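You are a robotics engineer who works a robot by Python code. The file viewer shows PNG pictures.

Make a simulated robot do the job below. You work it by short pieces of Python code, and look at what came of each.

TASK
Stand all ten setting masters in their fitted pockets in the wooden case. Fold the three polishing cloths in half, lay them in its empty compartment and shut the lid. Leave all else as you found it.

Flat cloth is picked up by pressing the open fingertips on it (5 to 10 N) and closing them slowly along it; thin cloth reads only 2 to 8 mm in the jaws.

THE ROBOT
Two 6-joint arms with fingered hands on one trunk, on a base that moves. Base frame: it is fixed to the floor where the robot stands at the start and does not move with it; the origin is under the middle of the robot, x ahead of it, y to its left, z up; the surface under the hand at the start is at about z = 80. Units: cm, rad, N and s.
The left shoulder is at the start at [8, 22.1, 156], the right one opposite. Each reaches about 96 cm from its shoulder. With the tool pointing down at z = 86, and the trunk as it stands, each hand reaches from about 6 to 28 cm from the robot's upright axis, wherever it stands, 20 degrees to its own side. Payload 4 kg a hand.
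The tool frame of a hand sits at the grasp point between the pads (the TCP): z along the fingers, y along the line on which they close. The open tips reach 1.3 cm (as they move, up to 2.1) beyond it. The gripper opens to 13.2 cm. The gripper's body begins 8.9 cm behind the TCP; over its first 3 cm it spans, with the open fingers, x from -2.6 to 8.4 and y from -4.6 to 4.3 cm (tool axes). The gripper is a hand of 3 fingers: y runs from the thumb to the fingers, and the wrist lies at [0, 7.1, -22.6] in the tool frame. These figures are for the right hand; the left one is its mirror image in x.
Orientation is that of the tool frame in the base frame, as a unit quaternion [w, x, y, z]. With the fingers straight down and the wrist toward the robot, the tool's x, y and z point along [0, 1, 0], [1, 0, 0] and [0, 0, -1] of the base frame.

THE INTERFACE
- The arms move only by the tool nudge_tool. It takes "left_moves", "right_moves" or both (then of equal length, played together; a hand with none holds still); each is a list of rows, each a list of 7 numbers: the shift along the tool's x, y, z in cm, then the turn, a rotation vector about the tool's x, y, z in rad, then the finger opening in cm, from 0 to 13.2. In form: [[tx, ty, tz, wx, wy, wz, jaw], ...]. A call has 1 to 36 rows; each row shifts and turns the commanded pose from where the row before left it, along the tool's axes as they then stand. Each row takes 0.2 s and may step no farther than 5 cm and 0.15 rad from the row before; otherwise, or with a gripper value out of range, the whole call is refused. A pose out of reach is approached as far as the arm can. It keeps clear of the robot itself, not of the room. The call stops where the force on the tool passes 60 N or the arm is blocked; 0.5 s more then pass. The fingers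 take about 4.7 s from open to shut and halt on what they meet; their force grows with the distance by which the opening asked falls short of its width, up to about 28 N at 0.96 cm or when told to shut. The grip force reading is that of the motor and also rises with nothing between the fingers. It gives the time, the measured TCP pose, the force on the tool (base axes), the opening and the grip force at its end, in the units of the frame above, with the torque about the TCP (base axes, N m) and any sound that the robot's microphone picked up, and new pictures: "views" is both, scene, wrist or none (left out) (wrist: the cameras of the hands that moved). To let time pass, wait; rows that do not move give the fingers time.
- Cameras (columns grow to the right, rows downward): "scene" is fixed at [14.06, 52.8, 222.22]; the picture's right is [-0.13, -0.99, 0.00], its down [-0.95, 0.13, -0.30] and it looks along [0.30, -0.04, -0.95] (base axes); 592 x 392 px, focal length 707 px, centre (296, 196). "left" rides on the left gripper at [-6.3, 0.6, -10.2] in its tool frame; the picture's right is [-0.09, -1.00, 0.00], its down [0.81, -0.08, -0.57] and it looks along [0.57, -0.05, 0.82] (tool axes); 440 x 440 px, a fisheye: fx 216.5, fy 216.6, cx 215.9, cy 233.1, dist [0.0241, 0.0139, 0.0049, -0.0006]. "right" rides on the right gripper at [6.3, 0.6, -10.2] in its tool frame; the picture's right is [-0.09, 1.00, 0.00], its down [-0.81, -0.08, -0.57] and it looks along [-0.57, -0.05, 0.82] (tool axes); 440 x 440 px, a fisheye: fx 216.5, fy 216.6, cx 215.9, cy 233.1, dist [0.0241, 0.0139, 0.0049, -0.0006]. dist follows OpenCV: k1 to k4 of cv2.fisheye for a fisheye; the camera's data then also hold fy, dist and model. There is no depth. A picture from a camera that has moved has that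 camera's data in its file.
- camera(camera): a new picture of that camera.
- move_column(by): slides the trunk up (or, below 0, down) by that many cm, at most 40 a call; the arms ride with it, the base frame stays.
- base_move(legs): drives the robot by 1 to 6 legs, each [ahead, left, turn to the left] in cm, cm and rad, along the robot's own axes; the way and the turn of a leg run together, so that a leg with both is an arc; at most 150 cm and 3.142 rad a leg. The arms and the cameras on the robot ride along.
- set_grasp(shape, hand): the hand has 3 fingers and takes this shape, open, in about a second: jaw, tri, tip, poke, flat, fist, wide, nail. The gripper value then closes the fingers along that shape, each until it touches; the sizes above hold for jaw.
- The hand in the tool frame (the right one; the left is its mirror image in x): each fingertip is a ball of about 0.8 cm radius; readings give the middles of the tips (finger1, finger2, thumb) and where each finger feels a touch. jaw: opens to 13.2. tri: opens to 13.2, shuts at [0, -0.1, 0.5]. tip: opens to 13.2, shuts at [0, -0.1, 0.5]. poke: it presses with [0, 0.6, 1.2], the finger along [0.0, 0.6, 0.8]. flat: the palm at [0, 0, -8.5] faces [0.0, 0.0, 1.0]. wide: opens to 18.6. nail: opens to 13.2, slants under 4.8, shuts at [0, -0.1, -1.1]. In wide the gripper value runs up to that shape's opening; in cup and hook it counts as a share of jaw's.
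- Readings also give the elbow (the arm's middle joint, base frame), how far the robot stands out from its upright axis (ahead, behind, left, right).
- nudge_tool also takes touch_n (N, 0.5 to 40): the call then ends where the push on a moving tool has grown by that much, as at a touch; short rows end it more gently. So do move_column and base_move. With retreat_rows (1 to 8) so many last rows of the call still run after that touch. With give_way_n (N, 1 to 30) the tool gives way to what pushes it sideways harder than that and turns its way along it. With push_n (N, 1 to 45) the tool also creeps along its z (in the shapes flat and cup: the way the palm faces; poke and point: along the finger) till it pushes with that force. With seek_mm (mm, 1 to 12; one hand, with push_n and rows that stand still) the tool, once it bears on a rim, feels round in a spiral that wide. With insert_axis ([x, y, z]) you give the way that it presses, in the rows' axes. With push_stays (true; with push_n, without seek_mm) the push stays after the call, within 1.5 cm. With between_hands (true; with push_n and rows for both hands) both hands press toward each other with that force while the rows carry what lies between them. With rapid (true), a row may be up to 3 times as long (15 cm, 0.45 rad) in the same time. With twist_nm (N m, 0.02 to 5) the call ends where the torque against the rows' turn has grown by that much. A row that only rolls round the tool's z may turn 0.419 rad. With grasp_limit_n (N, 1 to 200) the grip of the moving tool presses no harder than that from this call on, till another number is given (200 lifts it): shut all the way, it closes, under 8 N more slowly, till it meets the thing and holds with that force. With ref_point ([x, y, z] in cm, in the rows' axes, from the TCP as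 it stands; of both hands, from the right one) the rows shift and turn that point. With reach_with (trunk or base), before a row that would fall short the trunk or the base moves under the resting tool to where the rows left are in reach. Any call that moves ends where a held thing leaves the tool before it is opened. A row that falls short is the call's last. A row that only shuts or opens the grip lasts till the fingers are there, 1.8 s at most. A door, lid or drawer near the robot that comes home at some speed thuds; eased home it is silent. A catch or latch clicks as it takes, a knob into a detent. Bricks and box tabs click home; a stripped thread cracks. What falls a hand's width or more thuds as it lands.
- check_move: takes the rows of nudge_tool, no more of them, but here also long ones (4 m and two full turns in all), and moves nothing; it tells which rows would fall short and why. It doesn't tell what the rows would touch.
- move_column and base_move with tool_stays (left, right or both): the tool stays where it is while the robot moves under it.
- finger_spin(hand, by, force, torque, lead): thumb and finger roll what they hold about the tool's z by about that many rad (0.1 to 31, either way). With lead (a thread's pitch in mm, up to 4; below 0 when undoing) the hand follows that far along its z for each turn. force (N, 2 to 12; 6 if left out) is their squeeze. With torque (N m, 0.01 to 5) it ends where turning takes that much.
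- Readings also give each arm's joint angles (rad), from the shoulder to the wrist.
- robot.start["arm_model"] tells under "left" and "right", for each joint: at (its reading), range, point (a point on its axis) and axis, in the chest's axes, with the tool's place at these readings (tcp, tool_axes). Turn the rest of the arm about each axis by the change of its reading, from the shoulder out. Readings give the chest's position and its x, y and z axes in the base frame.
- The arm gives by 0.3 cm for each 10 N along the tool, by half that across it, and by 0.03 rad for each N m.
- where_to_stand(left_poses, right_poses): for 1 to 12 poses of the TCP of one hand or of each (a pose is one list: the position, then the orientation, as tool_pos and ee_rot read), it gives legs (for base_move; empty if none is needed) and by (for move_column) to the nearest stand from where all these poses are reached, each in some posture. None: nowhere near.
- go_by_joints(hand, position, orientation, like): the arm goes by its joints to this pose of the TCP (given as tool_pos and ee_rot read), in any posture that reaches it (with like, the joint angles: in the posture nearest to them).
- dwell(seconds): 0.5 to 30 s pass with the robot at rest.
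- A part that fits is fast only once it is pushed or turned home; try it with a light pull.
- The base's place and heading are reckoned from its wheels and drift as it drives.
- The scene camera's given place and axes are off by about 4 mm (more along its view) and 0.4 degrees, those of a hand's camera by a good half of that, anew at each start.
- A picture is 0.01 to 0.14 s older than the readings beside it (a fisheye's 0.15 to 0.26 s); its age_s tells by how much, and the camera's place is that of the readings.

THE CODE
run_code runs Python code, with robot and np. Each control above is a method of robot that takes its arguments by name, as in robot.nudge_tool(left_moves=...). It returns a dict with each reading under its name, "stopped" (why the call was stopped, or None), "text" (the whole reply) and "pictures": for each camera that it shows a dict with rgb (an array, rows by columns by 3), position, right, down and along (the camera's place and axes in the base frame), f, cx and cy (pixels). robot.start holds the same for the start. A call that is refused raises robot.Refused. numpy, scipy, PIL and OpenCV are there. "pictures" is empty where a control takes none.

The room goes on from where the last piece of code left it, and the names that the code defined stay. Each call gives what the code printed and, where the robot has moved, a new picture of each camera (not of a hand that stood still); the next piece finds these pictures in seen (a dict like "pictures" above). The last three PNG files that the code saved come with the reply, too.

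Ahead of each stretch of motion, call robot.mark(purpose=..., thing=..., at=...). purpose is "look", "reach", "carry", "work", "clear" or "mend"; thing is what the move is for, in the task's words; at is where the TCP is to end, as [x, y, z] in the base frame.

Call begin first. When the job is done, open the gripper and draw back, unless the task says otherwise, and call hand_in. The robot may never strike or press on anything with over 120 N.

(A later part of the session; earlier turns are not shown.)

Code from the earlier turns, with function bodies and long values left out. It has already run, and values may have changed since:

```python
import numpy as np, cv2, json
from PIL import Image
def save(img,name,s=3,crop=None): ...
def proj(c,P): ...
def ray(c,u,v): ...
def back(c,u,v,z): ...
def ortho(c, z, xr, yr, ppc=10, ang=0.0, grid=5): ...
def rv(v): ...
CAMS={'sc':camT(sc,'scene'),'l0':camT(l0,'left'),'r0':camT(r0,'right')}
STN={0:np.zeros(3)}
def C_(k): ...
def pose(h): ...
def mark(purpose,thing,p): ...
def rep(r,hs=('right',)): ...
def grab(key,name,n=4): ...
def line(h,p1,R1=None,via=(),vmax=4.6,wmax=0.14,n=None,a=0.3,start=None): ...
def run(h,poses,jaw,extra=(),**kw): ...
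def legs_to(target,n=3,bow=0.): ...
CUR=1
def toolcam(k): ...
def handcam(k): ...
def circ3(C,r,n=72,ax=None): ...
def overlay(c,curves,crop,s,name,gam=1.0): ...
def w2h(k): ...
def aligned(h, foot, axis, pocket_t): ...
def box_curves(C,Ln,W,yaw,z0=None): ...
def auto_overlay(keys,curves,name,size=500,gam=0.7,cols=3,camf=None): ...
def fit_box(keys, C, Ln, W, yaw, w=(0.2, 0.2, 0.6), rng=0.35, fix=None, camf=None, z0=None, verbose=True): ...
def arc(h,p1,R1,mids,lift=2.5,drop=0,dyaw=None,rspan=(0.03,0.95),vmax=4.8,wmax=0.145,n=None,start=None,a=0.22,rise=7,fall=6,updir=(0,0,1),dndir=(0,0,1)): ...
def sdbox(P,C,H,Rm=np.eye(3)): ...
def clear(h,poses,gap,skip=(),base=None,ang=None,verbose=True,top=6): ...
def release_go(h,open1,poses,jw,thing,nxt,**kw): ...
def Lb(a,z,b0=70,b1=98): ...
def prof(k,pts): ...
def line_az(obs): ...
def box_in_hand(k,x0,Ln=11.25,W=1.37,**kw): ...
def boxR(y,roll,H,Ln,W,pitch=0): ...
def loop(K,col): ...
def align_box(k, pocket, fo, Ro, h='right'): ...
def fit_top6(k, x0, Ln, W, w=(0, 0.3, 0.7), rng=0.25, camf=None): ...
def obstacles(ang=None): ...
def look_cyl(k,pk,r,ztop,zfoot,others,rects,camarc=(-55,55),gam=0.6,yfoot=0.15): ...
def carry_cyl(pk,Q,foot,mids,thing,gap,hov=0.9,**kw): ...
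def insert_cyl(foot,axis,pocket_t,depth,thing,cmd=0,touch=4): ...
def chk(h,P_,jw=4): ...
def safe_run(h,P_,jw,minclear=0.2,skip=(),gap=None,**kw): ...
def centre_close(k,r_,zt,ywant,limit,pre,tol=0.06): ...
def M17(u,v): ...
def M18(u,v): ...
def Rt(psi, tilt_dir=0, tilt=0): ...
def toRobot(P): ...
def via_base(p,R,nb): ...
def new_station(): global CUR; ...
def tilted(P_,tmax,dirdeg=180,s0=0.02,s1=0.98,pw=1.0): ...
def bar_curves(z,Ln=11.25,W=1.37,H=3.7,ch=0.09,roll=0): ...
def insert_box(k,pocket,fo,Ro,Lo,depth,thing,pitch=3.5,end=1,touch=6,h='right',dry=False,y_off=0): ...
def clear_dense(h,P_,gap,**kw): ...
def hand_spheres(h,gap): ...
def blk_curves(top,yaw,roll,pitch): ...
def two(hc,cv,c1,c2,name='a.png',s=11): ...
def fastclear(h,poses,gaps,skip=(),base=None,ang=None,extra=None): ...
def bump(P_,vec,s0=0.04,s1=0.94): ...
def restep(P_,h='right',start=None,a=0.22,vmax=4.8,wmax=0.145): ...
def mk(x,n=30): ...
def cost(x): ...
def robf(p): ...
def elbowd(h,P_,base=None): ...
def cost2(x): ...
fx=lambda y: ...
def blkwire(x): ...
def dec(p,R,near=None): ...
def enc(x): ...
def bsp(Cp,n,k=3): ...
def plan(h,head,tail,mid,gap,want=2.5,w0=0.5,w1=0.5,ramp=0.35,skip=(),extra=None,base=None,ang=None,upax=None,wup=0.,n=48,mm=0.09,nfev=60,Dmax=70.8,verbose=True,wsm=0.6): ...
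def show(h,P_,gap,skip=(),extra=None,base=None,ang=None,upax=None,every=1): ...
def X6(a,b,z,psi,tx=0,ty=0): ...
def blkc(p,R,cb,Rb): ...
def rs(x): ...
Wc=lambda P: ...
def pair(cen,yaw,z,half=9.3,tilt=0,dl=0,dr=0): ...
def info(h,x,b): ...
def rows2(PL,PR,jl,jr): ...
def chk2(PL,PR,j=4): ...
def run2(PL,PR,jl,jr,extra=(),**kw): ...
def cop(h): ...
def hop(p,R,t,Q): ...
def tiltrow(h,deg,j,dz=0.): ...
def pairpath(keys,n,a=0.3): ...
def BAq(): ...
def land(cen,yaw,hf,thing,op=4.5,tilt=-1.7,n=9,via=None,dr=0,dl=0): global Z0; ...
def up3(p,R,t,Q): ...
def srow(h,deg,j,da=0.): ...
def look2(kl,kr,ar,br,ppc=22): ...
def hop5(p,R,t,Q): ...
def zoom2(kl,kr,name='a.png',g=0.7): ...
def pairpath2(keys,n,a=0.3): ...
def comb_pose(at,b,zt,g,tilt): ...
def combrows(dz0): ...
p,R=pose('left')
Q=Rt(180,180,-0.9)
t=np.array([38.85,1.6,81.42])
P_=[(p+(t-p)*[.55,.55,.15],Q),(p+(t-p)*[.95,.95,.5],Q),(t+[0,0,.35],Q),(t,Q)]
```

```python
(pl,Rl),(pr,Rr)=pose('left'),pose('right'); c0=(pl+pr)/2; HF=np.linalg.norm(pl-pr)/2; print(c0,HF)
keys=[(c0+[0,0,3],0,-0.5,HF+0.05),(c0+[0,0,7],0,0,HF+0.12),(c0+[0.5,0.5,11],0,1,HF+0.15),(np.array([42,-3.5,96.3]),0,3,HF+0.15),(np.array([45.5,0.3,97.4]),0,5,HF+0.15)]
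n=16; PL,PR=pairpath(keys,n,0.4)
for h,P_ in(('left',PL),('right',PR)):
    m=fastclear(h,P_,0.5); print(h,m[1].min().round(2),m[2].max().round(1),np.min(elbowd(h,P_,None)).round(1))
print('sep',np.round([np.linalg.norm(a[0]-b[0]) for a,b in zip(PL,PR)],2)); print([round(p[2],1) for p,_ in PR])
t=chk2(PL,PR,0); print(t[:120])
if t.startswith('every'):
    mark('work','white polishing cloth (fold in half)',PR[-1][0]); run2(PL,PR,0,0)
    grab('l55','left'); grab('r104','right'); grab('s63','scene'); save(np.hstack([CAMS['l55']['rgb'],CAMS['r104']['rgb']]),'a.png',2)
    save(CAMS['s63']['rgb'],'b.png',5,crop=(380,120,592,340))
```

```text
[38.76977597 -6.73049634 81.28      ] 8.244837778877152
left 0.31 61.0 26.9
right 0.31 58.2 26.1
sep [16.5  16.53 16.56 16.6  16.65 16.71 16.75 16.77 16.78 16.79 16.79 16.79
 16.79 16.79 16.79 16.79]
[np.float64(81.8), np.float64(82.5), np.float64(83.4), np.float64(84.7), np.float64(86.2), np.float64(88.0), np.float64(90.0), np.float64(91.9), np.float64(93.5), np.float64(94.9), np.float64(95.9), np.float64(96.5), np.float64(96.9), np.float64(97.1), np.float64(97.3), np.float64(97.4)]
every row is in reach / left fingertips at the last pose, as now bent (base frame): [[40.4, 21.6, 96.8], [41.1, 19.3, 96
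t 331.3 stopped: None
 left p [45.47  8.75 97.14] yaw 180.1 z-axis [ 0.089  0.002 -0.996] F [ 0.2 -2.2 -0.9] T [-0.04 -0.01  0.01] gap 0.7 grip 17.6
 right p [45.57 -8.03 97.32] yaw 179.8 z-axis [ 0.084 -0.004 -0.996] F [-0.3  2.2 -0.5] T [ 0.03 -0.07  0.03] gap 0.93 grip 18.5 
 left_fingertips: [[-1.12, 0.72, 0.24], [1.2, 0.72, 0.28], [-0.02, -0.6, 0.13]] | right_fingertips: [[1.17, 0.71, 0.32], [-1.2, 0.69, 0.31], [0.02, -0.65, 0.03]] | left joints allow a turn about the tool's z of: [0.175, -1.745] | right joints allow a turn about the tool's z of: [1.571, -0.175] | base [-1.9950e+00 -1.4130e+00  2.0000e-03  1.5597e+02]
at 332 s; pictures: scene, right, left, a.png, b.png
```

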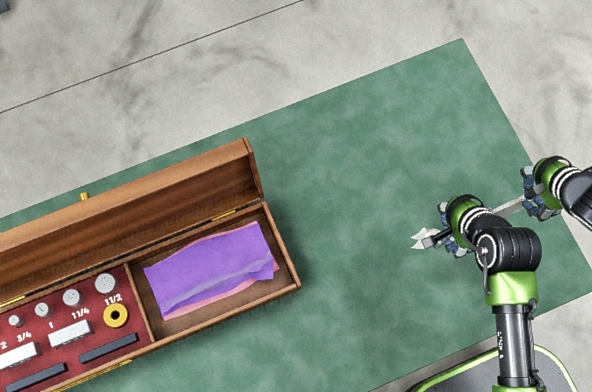

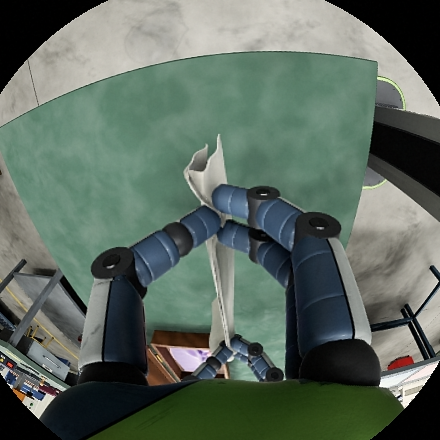

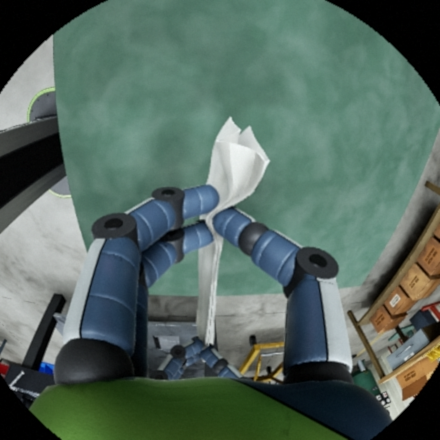

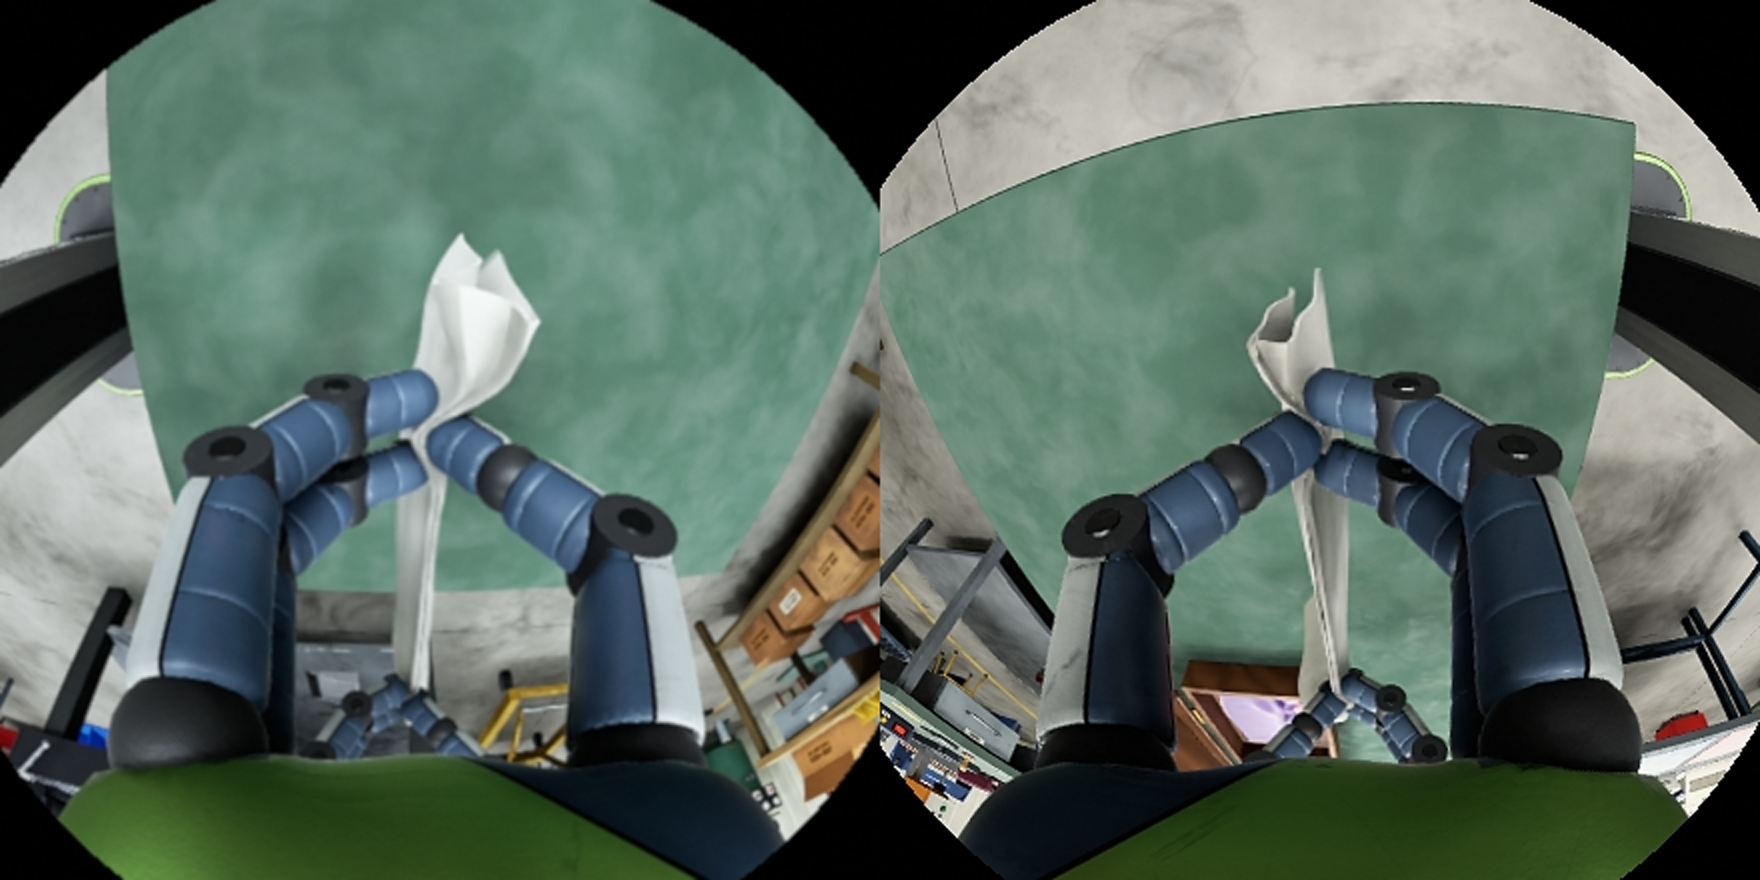

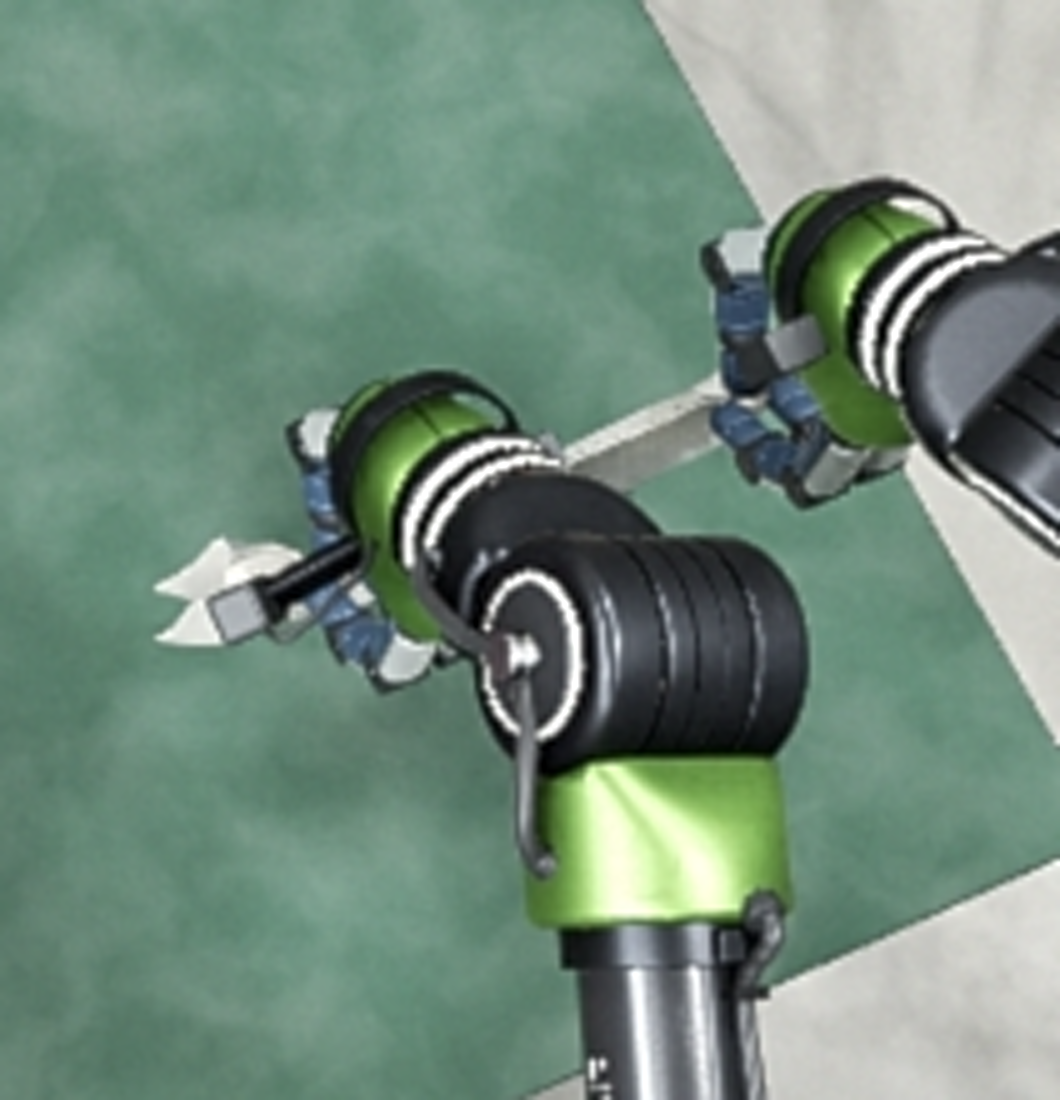

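```python
def tri2(obs):
    A=np.zeros((3,3)); b=np.zeros(3)
    for c,u,v in obs:
        d=ray(c,u,v); d=d/np.linalg.norm(d); M=np.eye(3)-np.outer(d,d); A+=M; b+=M@np.array(c['position'])
    X=np.linalg.solve(A,b); return X.round(2),[np.round(proj(c,X)[0]-[u,v],1) for c,u,v in obs]
print(tri2([(C_('l55'),230.3,116.8),(C_('s63'),411.0,247.6)]),tri2([(C_('l55'),249.3,124.8),(C_('s63'),410.6,237.6)]))
for u,v in((218.8,134),(205.5,143.5)):
    print([back(C_('r104'),u,v,z).round(1) for z in(86.5,87.5)])
L=legs_to((7,48.6,0),n=1); print(L)
mark('carry','white polishing cloth',[54.5,42,97.3])
rep(robot.base_move(legs=L),('left','right')); new_station()
grab('l56','left'); grab('r105','right'); grab('s64','scene'); save(np.hstack([CAMS['l56']['rgb'],CAMS['r105']['rgb']]),'a.png',2)
Image.fromarray(np.vstack([ortho(C_(k),84.75,(47,71),(34,70),26,0,1) for k in('l56','r105')])).save('b.png')
```

```text
(array([47.55, 13.43, 85.16]), [array([0.2, 0. ]), array([0. , 0.1])]) (array([49.18, 12.99, 86.65]), [array([0.1, 0.1]), array([-0. ,  0.1])])
[array([ 45.7, -11. ,  86.5]), array([ 45.7, -11.2,  87.5])]
[array([ 47.1, -10.2,  86.5]), array([ 47. , -10.4,  87.5])]
[[9.033494974811472, 50.00566695877043, -0.0015474015370614976]]
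t 335.4 stopped: None
 left p [54.31 57.65 97.18] yaw 180.1 z-axis [ 0.089  0.005 -0.996] F [ 0.1 -1.9 -1.2] T [-0.11 -0.02 -0.01] gap 0.7 grip 17.8
 right p [54.38 40.85 97.29] yaw 179.8 z-axis [ 0.084 -0.001 -0.996] F [-0.4  2.6 -0.4] T [ 0.01 -0.04  0.02] gap 0.93 grip 18.2 
 left_fingertips: [[-1.12, 0.72, 0.24], [1.2, 0.72, 0.28], [-0.02, -0.6, 0.13]] | right_fingertips: [[1.17, 0.71, 0.32], [-1.2, 0.69, 0.31], [0.02, -0.65, 0.03]] | base [6.7560e+00 4.7477e+01 5.0000e-03 1.5597e+02]
at 336 s; pictures: scene, right, left, a.png, b.png
```

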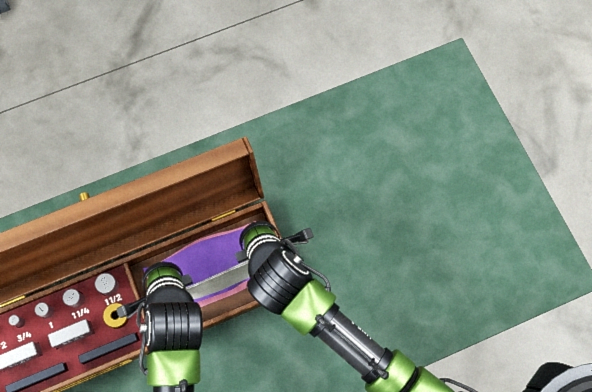

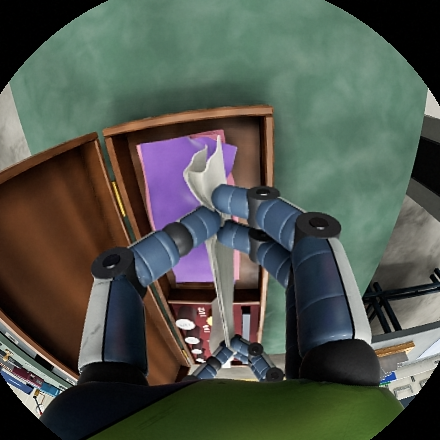

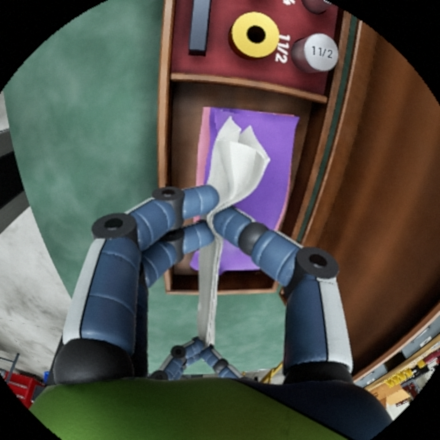

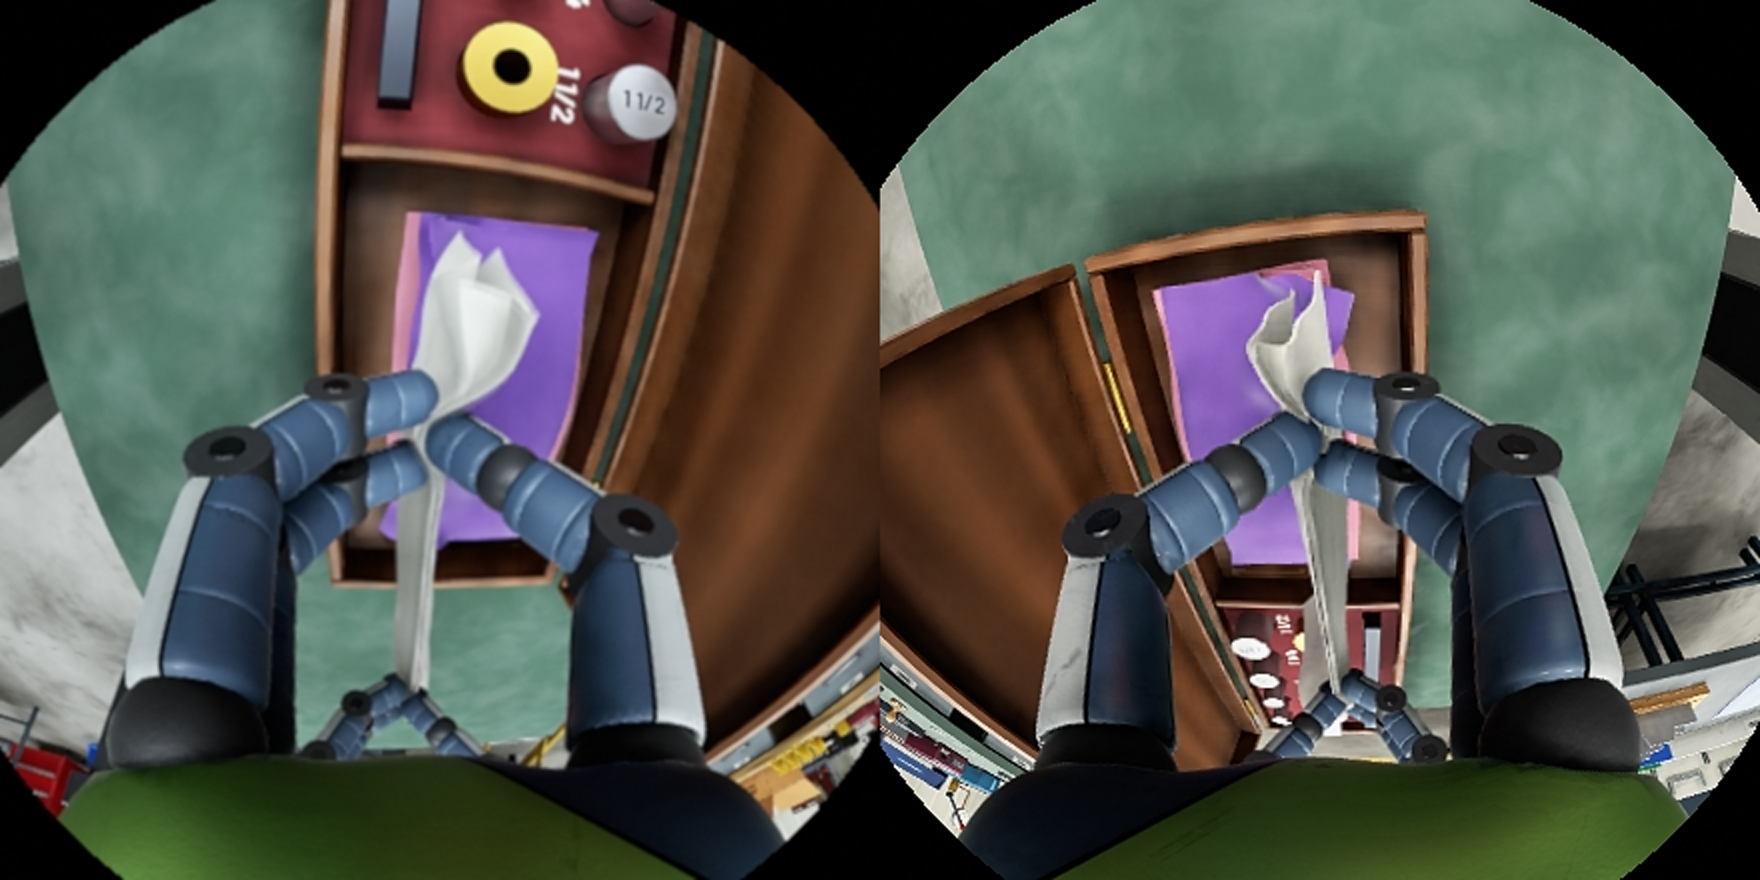

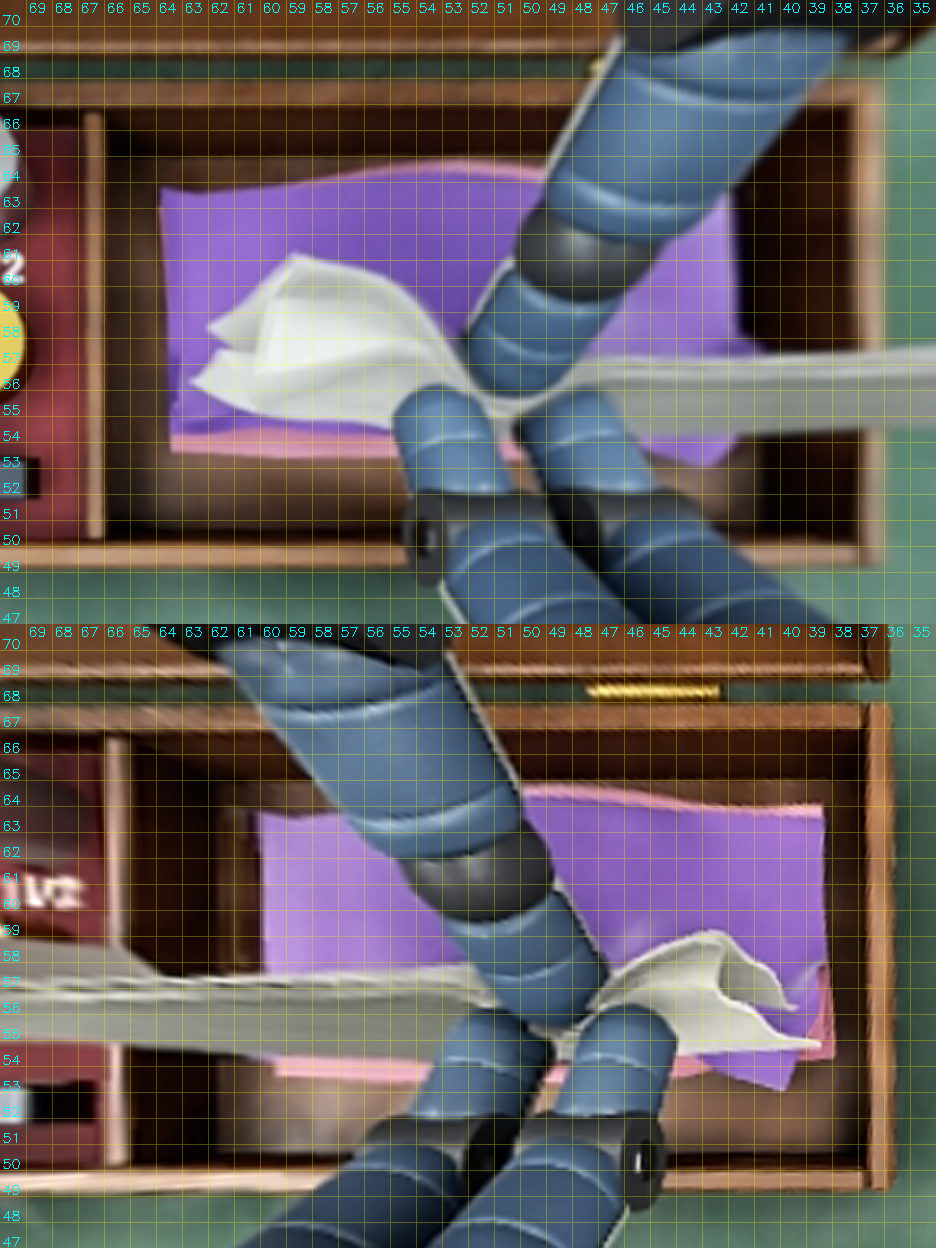

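```python
STN[CUR][:2]+=[0.37,0.27]; print(pose('left')[0].round(2),pose('right')[0].round(2))
BW=50.6; HW=8.33
keys=[(np.array([58.5,50.1,97.2]),0,8,HW),(np.array([62.3,BW,96.6]),0,11,HW),(np.array([63.5,BW,95.2]),0,12,HW)]
PL,PR=pairpath(keys,8,0.45)
for h,P_ in(('left',PL),('right',PR)): clear_dense(h,P_,0.5,top=3)
t=chk2(PL,PR,0); print(t[:120])
if t.startswith('every'):
    mark('carry','white polishing cloth',PR[-1][0]); run2(PL,PR,0,0)
    grab('l57','left'); grab('r106','right'); save(np.hstack([CAMS['l57']['rgb'],CAMS['r106']['rgb']]),'a.png',2)
    Image.fromarray(np.vstack([ortho(C_(k),84.75,(47,71),(34,70),26,0,1) for k in('l57','r106')])).save('b.png')
```

```text
[54.68 57.92 97.18] [54.75 41.12 97.29]
n 15 clear [('lidfront', (3.47, 14, 31)), ('lidtop', (5.15, 14, 31)), ('lidback', (8.95, 14, 24))] | margin (np.float64(0.28), np.float64(55.6), np.float64(0.03))
n 15 clear [('lidfront', (3.47, 14, 31)), ('lidR', (4.91, 14, 31)), ('lidtop', (5.15, 14, 31))] | margin (np.float64(0.42), np.float64(56.8), np.float64(0.03))
every row is in reach / left fingertips at the last pose, as now bent (base frame): [[44.4, 74.6, 94.7], [45.0, 72.3, 94
t 338.1 stopped: None
 left p [63.51 59.08 95.22] yaw 180.0 z-axis [ 0.206 -0.001 -0.979] F [-0.2  0.3 -0.3] T [-0.15 -0.04 -0.02] gap 0.7 grip 17.8
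 right p [63.48 42.45 95.19] yaw 179.8 z-axis [ 0.205  0.    -0.979] F [-0.5  0.4 -0.2] T [ 0.04 -0.08  0.05] gap 0.93 grip 18.2 
 left_fingertips: [[-1.12, 0.72, 0.24], [1.2, 0.72, 0.28], [-0.02, -0.6, 0.13]] | right_fingertips: [[1.17, 0.71, 0.32], [-1.2, 0.69, 0.31], [0.02, -0.65, 0.03]] | left joints allow a turn about the tool's z of: [0.175, -2.443] | right joints allow a turn about the tool's z of: [2.443, -0.175] | base [7.1190e+00 4.7760e+01 5.0000e-03 1.5597e+02]
at 339 s; pictures: scene, right, left, a.png, b.png
```

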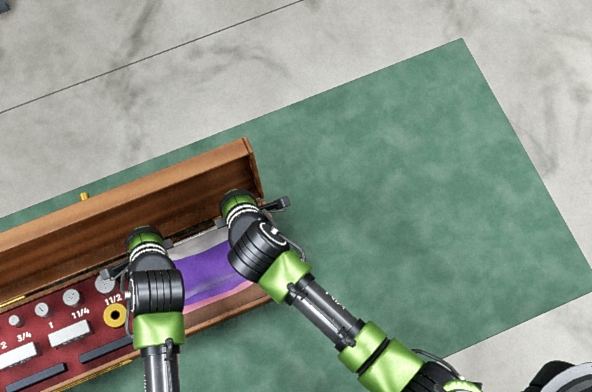

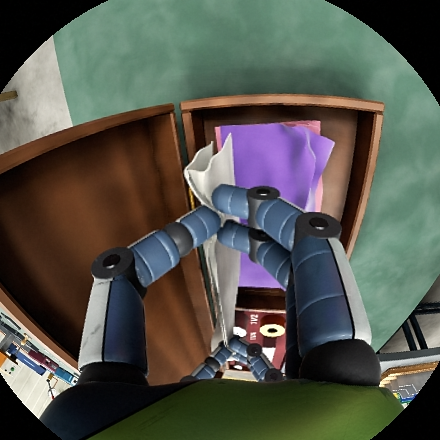

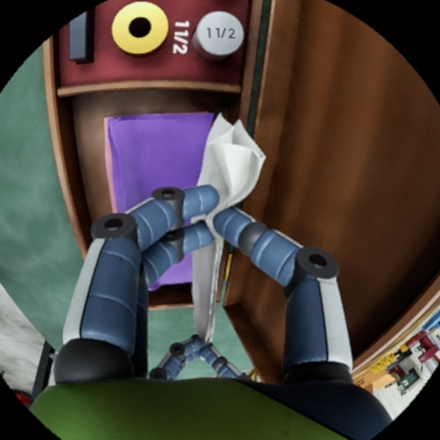

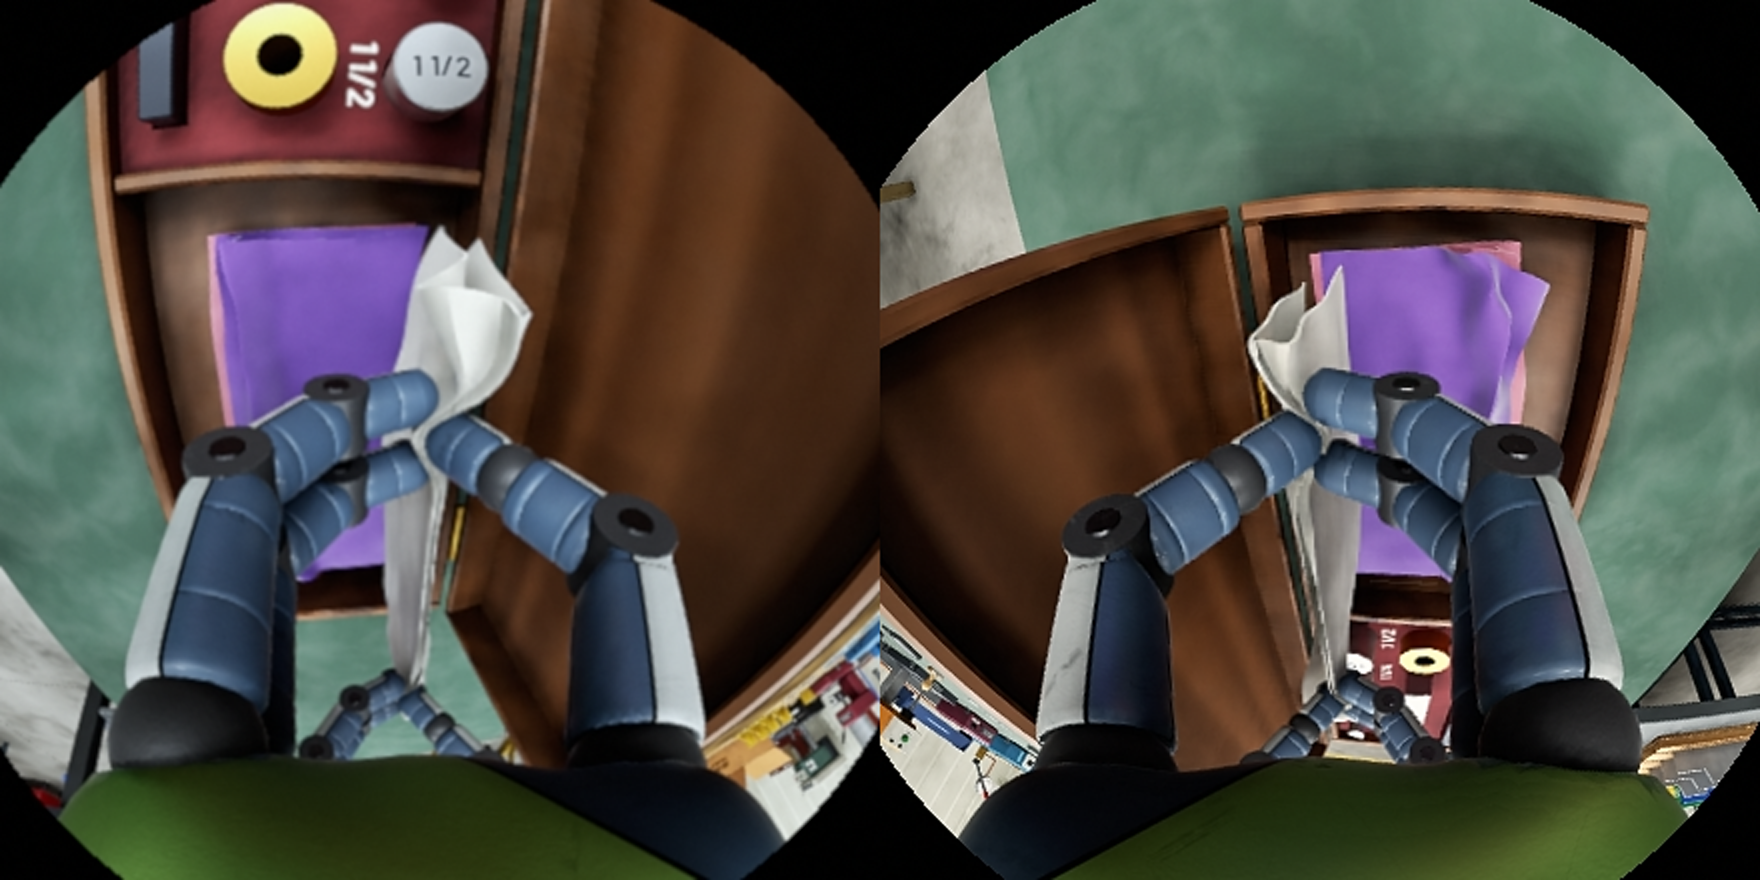

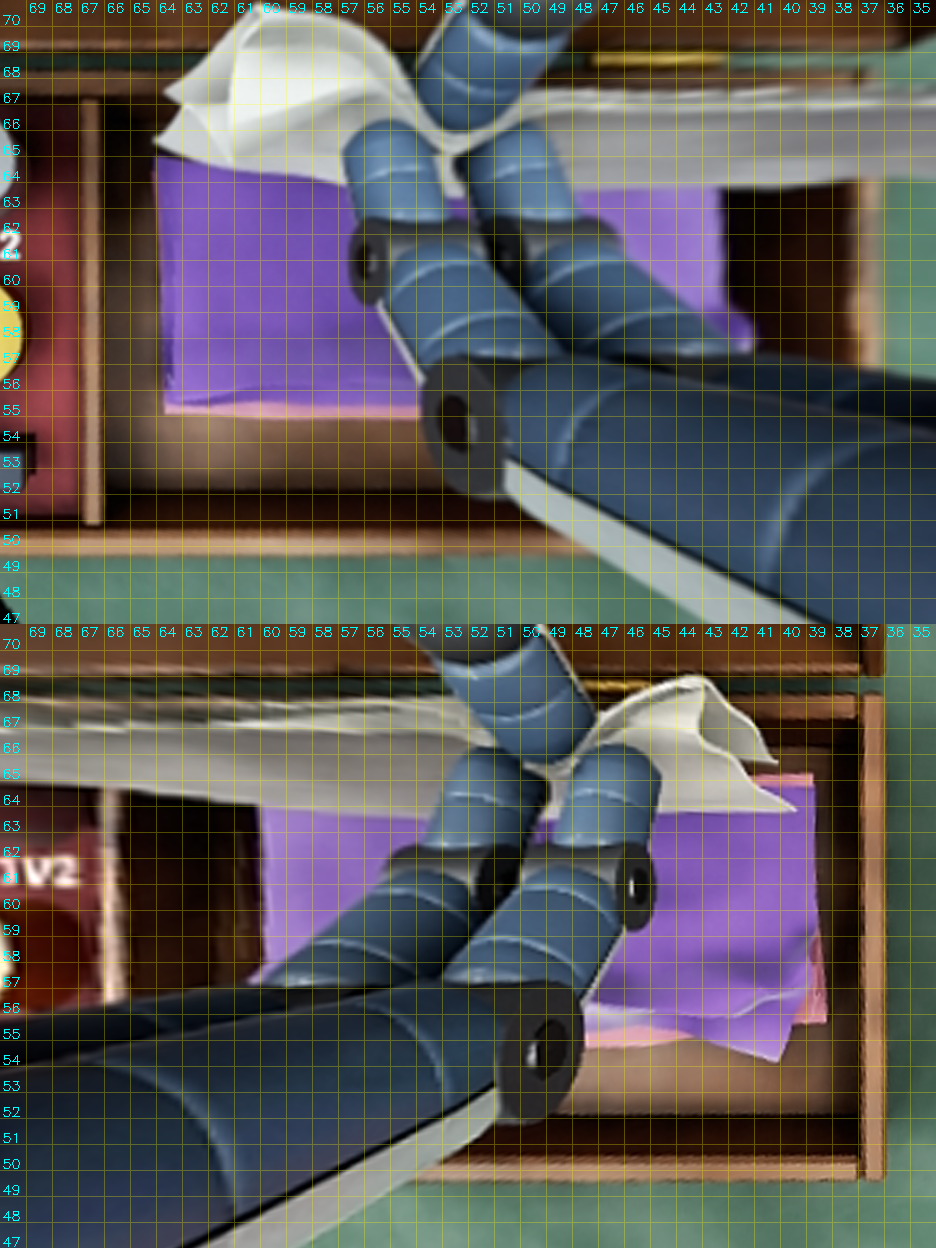

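```python
keys=[(np.array([63.1,BW,93.4]),0,12,HW),(np.array([62.5,BW,91.4]),0,13,HW),(np.array([60.2,BW,89.6]),0,14,HW),(np.array([57.6,BW,88.0]),0,15,HW),(np.array([55.8,BW,86.9]),0,15,HW),(np.array([54.5,BW,85.8]),0,15,HW)]
PL,PR=pairpath(keys,13,0.3)
for h,P_ in(('left',PL),('right',PR)): clear_dense(h,P_,0.5,top=3); clear(h,P_[-1:],2.5,top=2)
t=chk2(PL,PR,0); print(t[:120])
ok=min(clear(h,P_[-1:],2.5,verbose=False)[0][1][0] for h,P_ in(('left',PL),('right',PR)))
print(ok)
if t.startswith('every') and ok>0.7:
    mark('carry','white polishing cloth',PR[-1][0]); run2(PL,PR,0,0)
    grab('l58','left'); grab('r107','right'); save(np.hstack([CAMS['l58']['rgb'],CAMS['r107']['rgb']]),'a.png',2)
    Image.fromarray(np.vstack([ortho(C_(k),82.0,(48,70),(34,70),26,0,2) for k in('l58','r107')])).save('b.png')
```

```text
n 25 clear [('front', (1.45, 24, 3)), ('lidfront', (3.67, 0, 31)), ('table', (4.33, 24, 0))] | margin (np.float64(0.3), np.float64(57.9), np.float64(0.03))
n 1 clear [('front', (0.81, 0, 2)), ('table', (4.07, 0, 0))] | margin (np.float64(0.75), np.float64(57.9), np.float64(0.0))
n 25 clear [('front', (1.45, 24, 3)), ('wallR', (2.87, 24, 0)), ('lidfront', (3.7, 0, 31))] | margin (np.float64(0.49), np.float64(59.2), np.float64(0.03))
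n 1 clear [('front', (0.81, 0, 2)), ('wallR', (2.85, 0, 0))] | margin (np.float64(0.97), np.float64(59.2), np.float64(0.0))
every row is in reach / left fingertips at the last pose, as now bent (base frame): [[35.8, 72.0, 85.3], [36.4, 69.7, 85
0.81
t 341.7 stopped: None
 left p [54.58 58.88 85.76] yaw 180.0 z-axis [ 0.262  0.    -0.965] F [ 0.8 -0.9 -1.2] T [-0.11  0.04 -0.01] gap 0.7 grip 18.3
 right p [54.5  42.14 85.8 ] yaw 179.9 z-axis [ 0.266  0.001 -0.964] F [-0.4  1.5 -0.5] T [ 0.06 -0.09  0.06] gap 0.93 grip 18.4 
 left_fingertips: [[-1.12, 0.72, 0.24], [1.2, 0.72, 0.28], [-0.02, -0.6, 0.13]] | right_fingertips: [[1.17, 0.71, 0.32], [-1.2, 0.69, 0.31], [0.02, -0.65, 0.03]] | left joints allow a turn about the tool's z of: [0.175, -5.76] | right joints allow a turn about the tool's z of: [5.585, -0.175] | base [7.1290e+00 4.7757e+01 5.0000e-03 1.5597e+02]
at 342 s; pictures: scene, right, left, a.png, b.png
```

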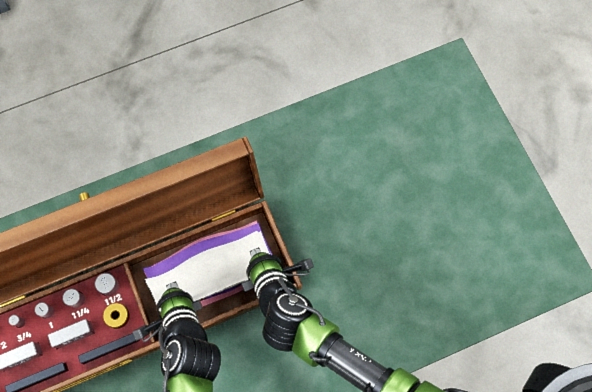

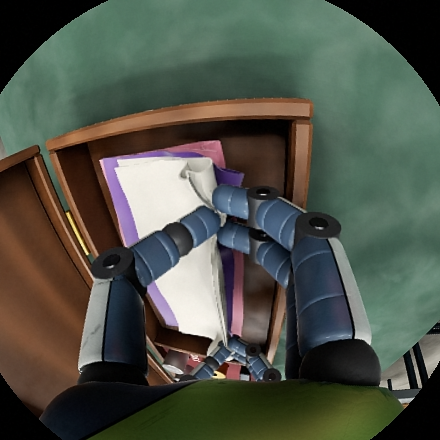

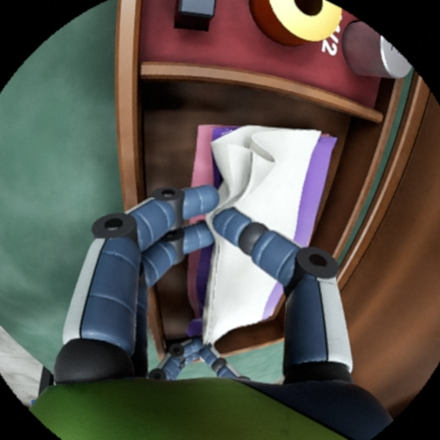

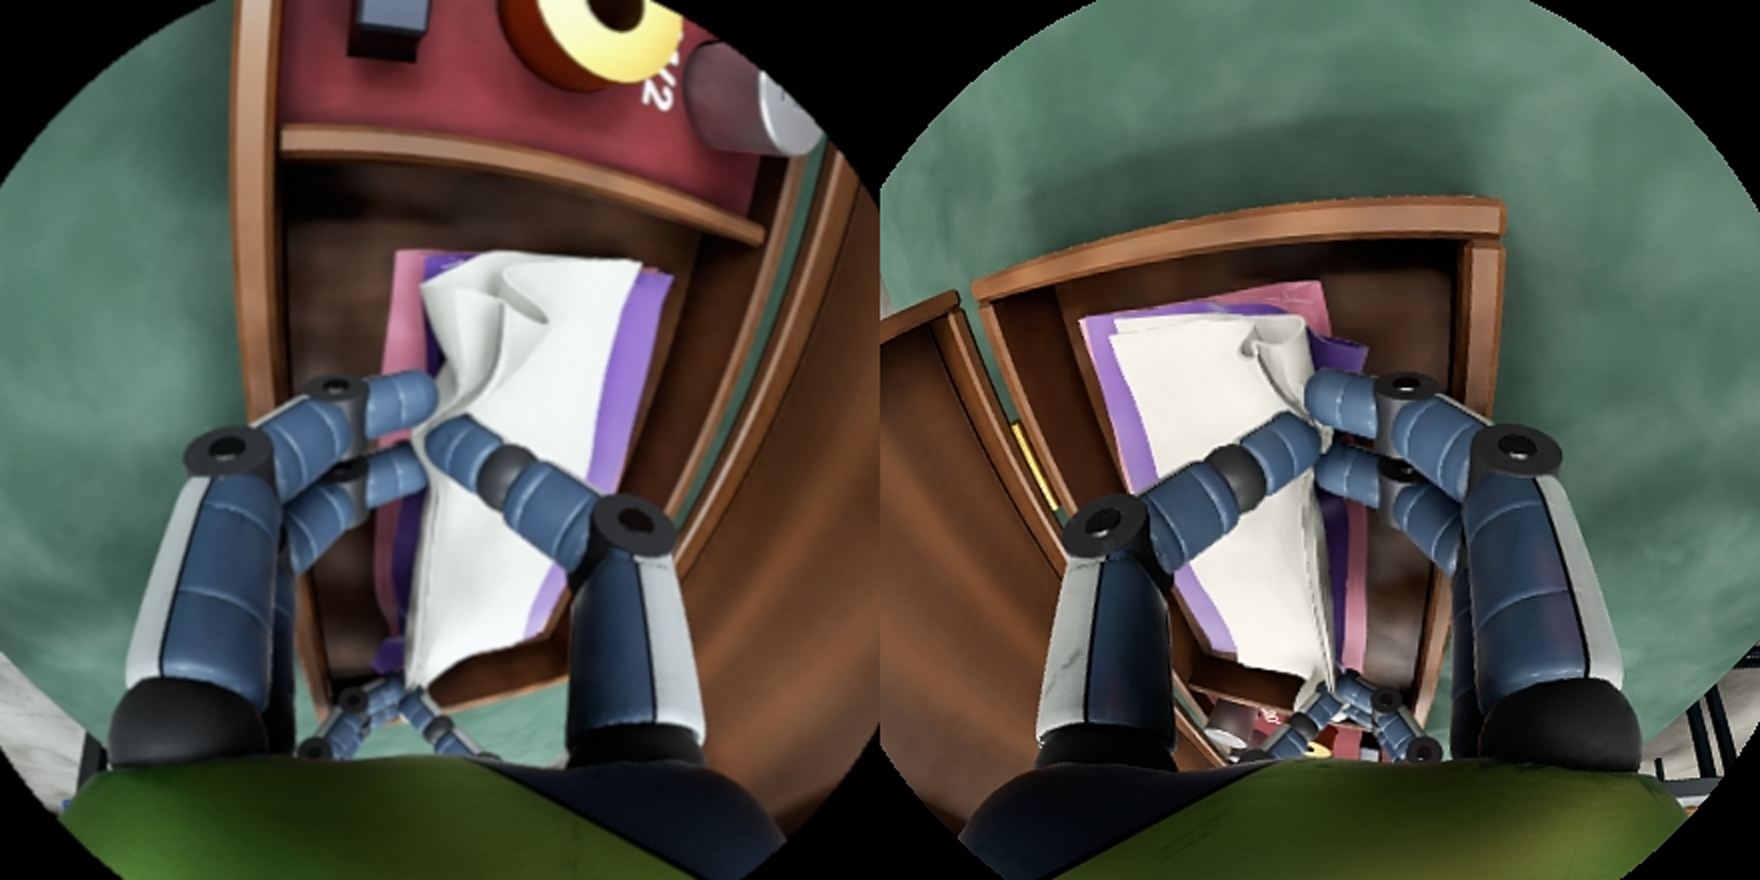

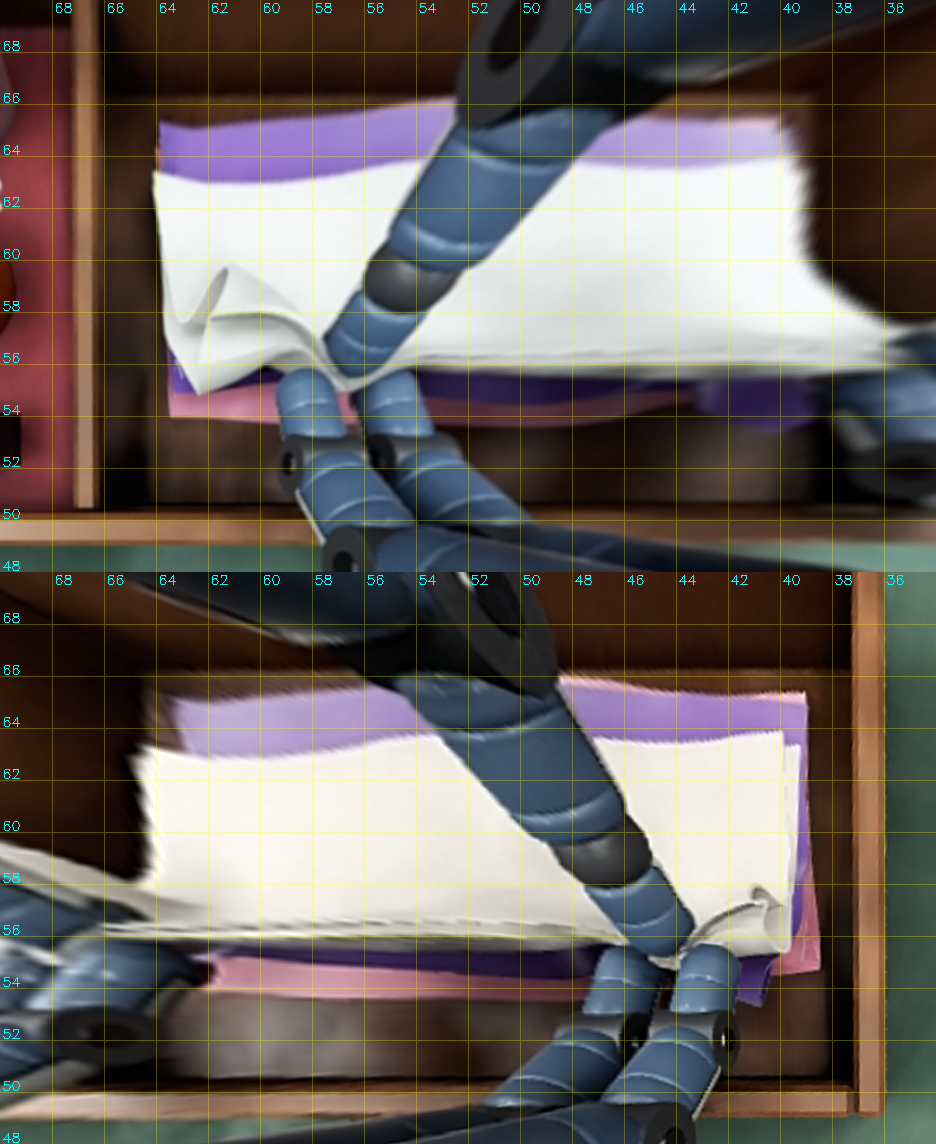

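```python
(pl,Rl),(pr,Rr)=pose('left'),pose('right')
def mk(p,R,b):
    f=lambda a,z,t:(np.array([a,b,z]),Rt(180,180,t))
    return [f(54.55,85.7,15),f(54.6,85.65,15),f(54.65,85.65,15),f(54.7,85.8,14),f(54.75,86.5,12),f(54.9,87.5,9),f(55.5,88.3,6),f(56.3,88.6,3),f(56.8,88.7,1)]
PL=mk(pl,Rl,pl[1]); PR=mk(pr,Rr,pr[1]); J=[1.0,1.6,2.2,2.7,3.0,3.3,3.7,4.1,4.3]
for h,P_ in(('left',PL),('right',PR)): clear_dense(h,P_,J,top=3)
t=chk2(PL,PR,0); print(t[:120])
if t.startswith('every'):
    mark('clear','white polishing cloth',PR[-1][0]); run2(PL,PR,J,J)
    grab('l59','left'); grab('r108','right'); grab('s65','scene'); save(np.hstack([CAMS['l59']['rgb'],CAMS['r108']['rgb']]),'a.png',2)
    Image.fromarray(np.vstack([ortho(C_(k),82.5,(48,70),(34,70),26,0,2) for k in('l59','r108','s65')])).save('b.png')
```

```text
n 17 clear [('front', (0.92, 6, 2)), ('table', (3.96, 4, 0)), ('div', (5.57, 4, 13))] | margin (np.float64(0.3), np.float64(58.1), np.float64(0.06))
n 17 clear [('front', (0.92, 6, 2)), ('wallR', (2.71, 4, 1)), ('table', (3.96, 4, 0))] | margin (np.float64(0.48), np.float64(59.3), np.float64(0.06))
every row is in reach / left fingertips at the last pose, as now bent (base frame): [[37.9, 72.6, 88.4], [38.5, 70.3, 88
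t 345.3 stopped: None
 left p [56.71 58.9  88.7 ] yaw 180.1 z-axis [ 0.015 -0.003 -1.   ] F [-0.4  0.3 -0.6] T [-0.05 -0.07  0.01] gap 4.25 grip 0.0
 right p [56.82 42.14 88.74] yaw 180.5 z-axis [ 0.012 -0.003 -1.   ] F [-0.2  0.1  0.3] T [-0.04 -0.02 -0.01] gap 4.12 grip 0.1 
 left_fingertips: [[-1.22, 2.9, 0.47], [1.21, 2.9, 0.52], [0.06, -3.09, 0.41]] | right_fingertips: [[1.21, 2.94, 0.63], [-1.19, 2.95, 0.53], [-0.02, -2.94, 0.48]] | left joints allow a turn about the tool's z of: [0.175, -2.443] | right joints allow a turn about the tool's z of: [5.76, -0.175] | base [7.1290e+00 4.7757e+01 5.0000e-03 1.5597e+02]
at 345 s; pictures: scene, right, left, a.png, b.png
```

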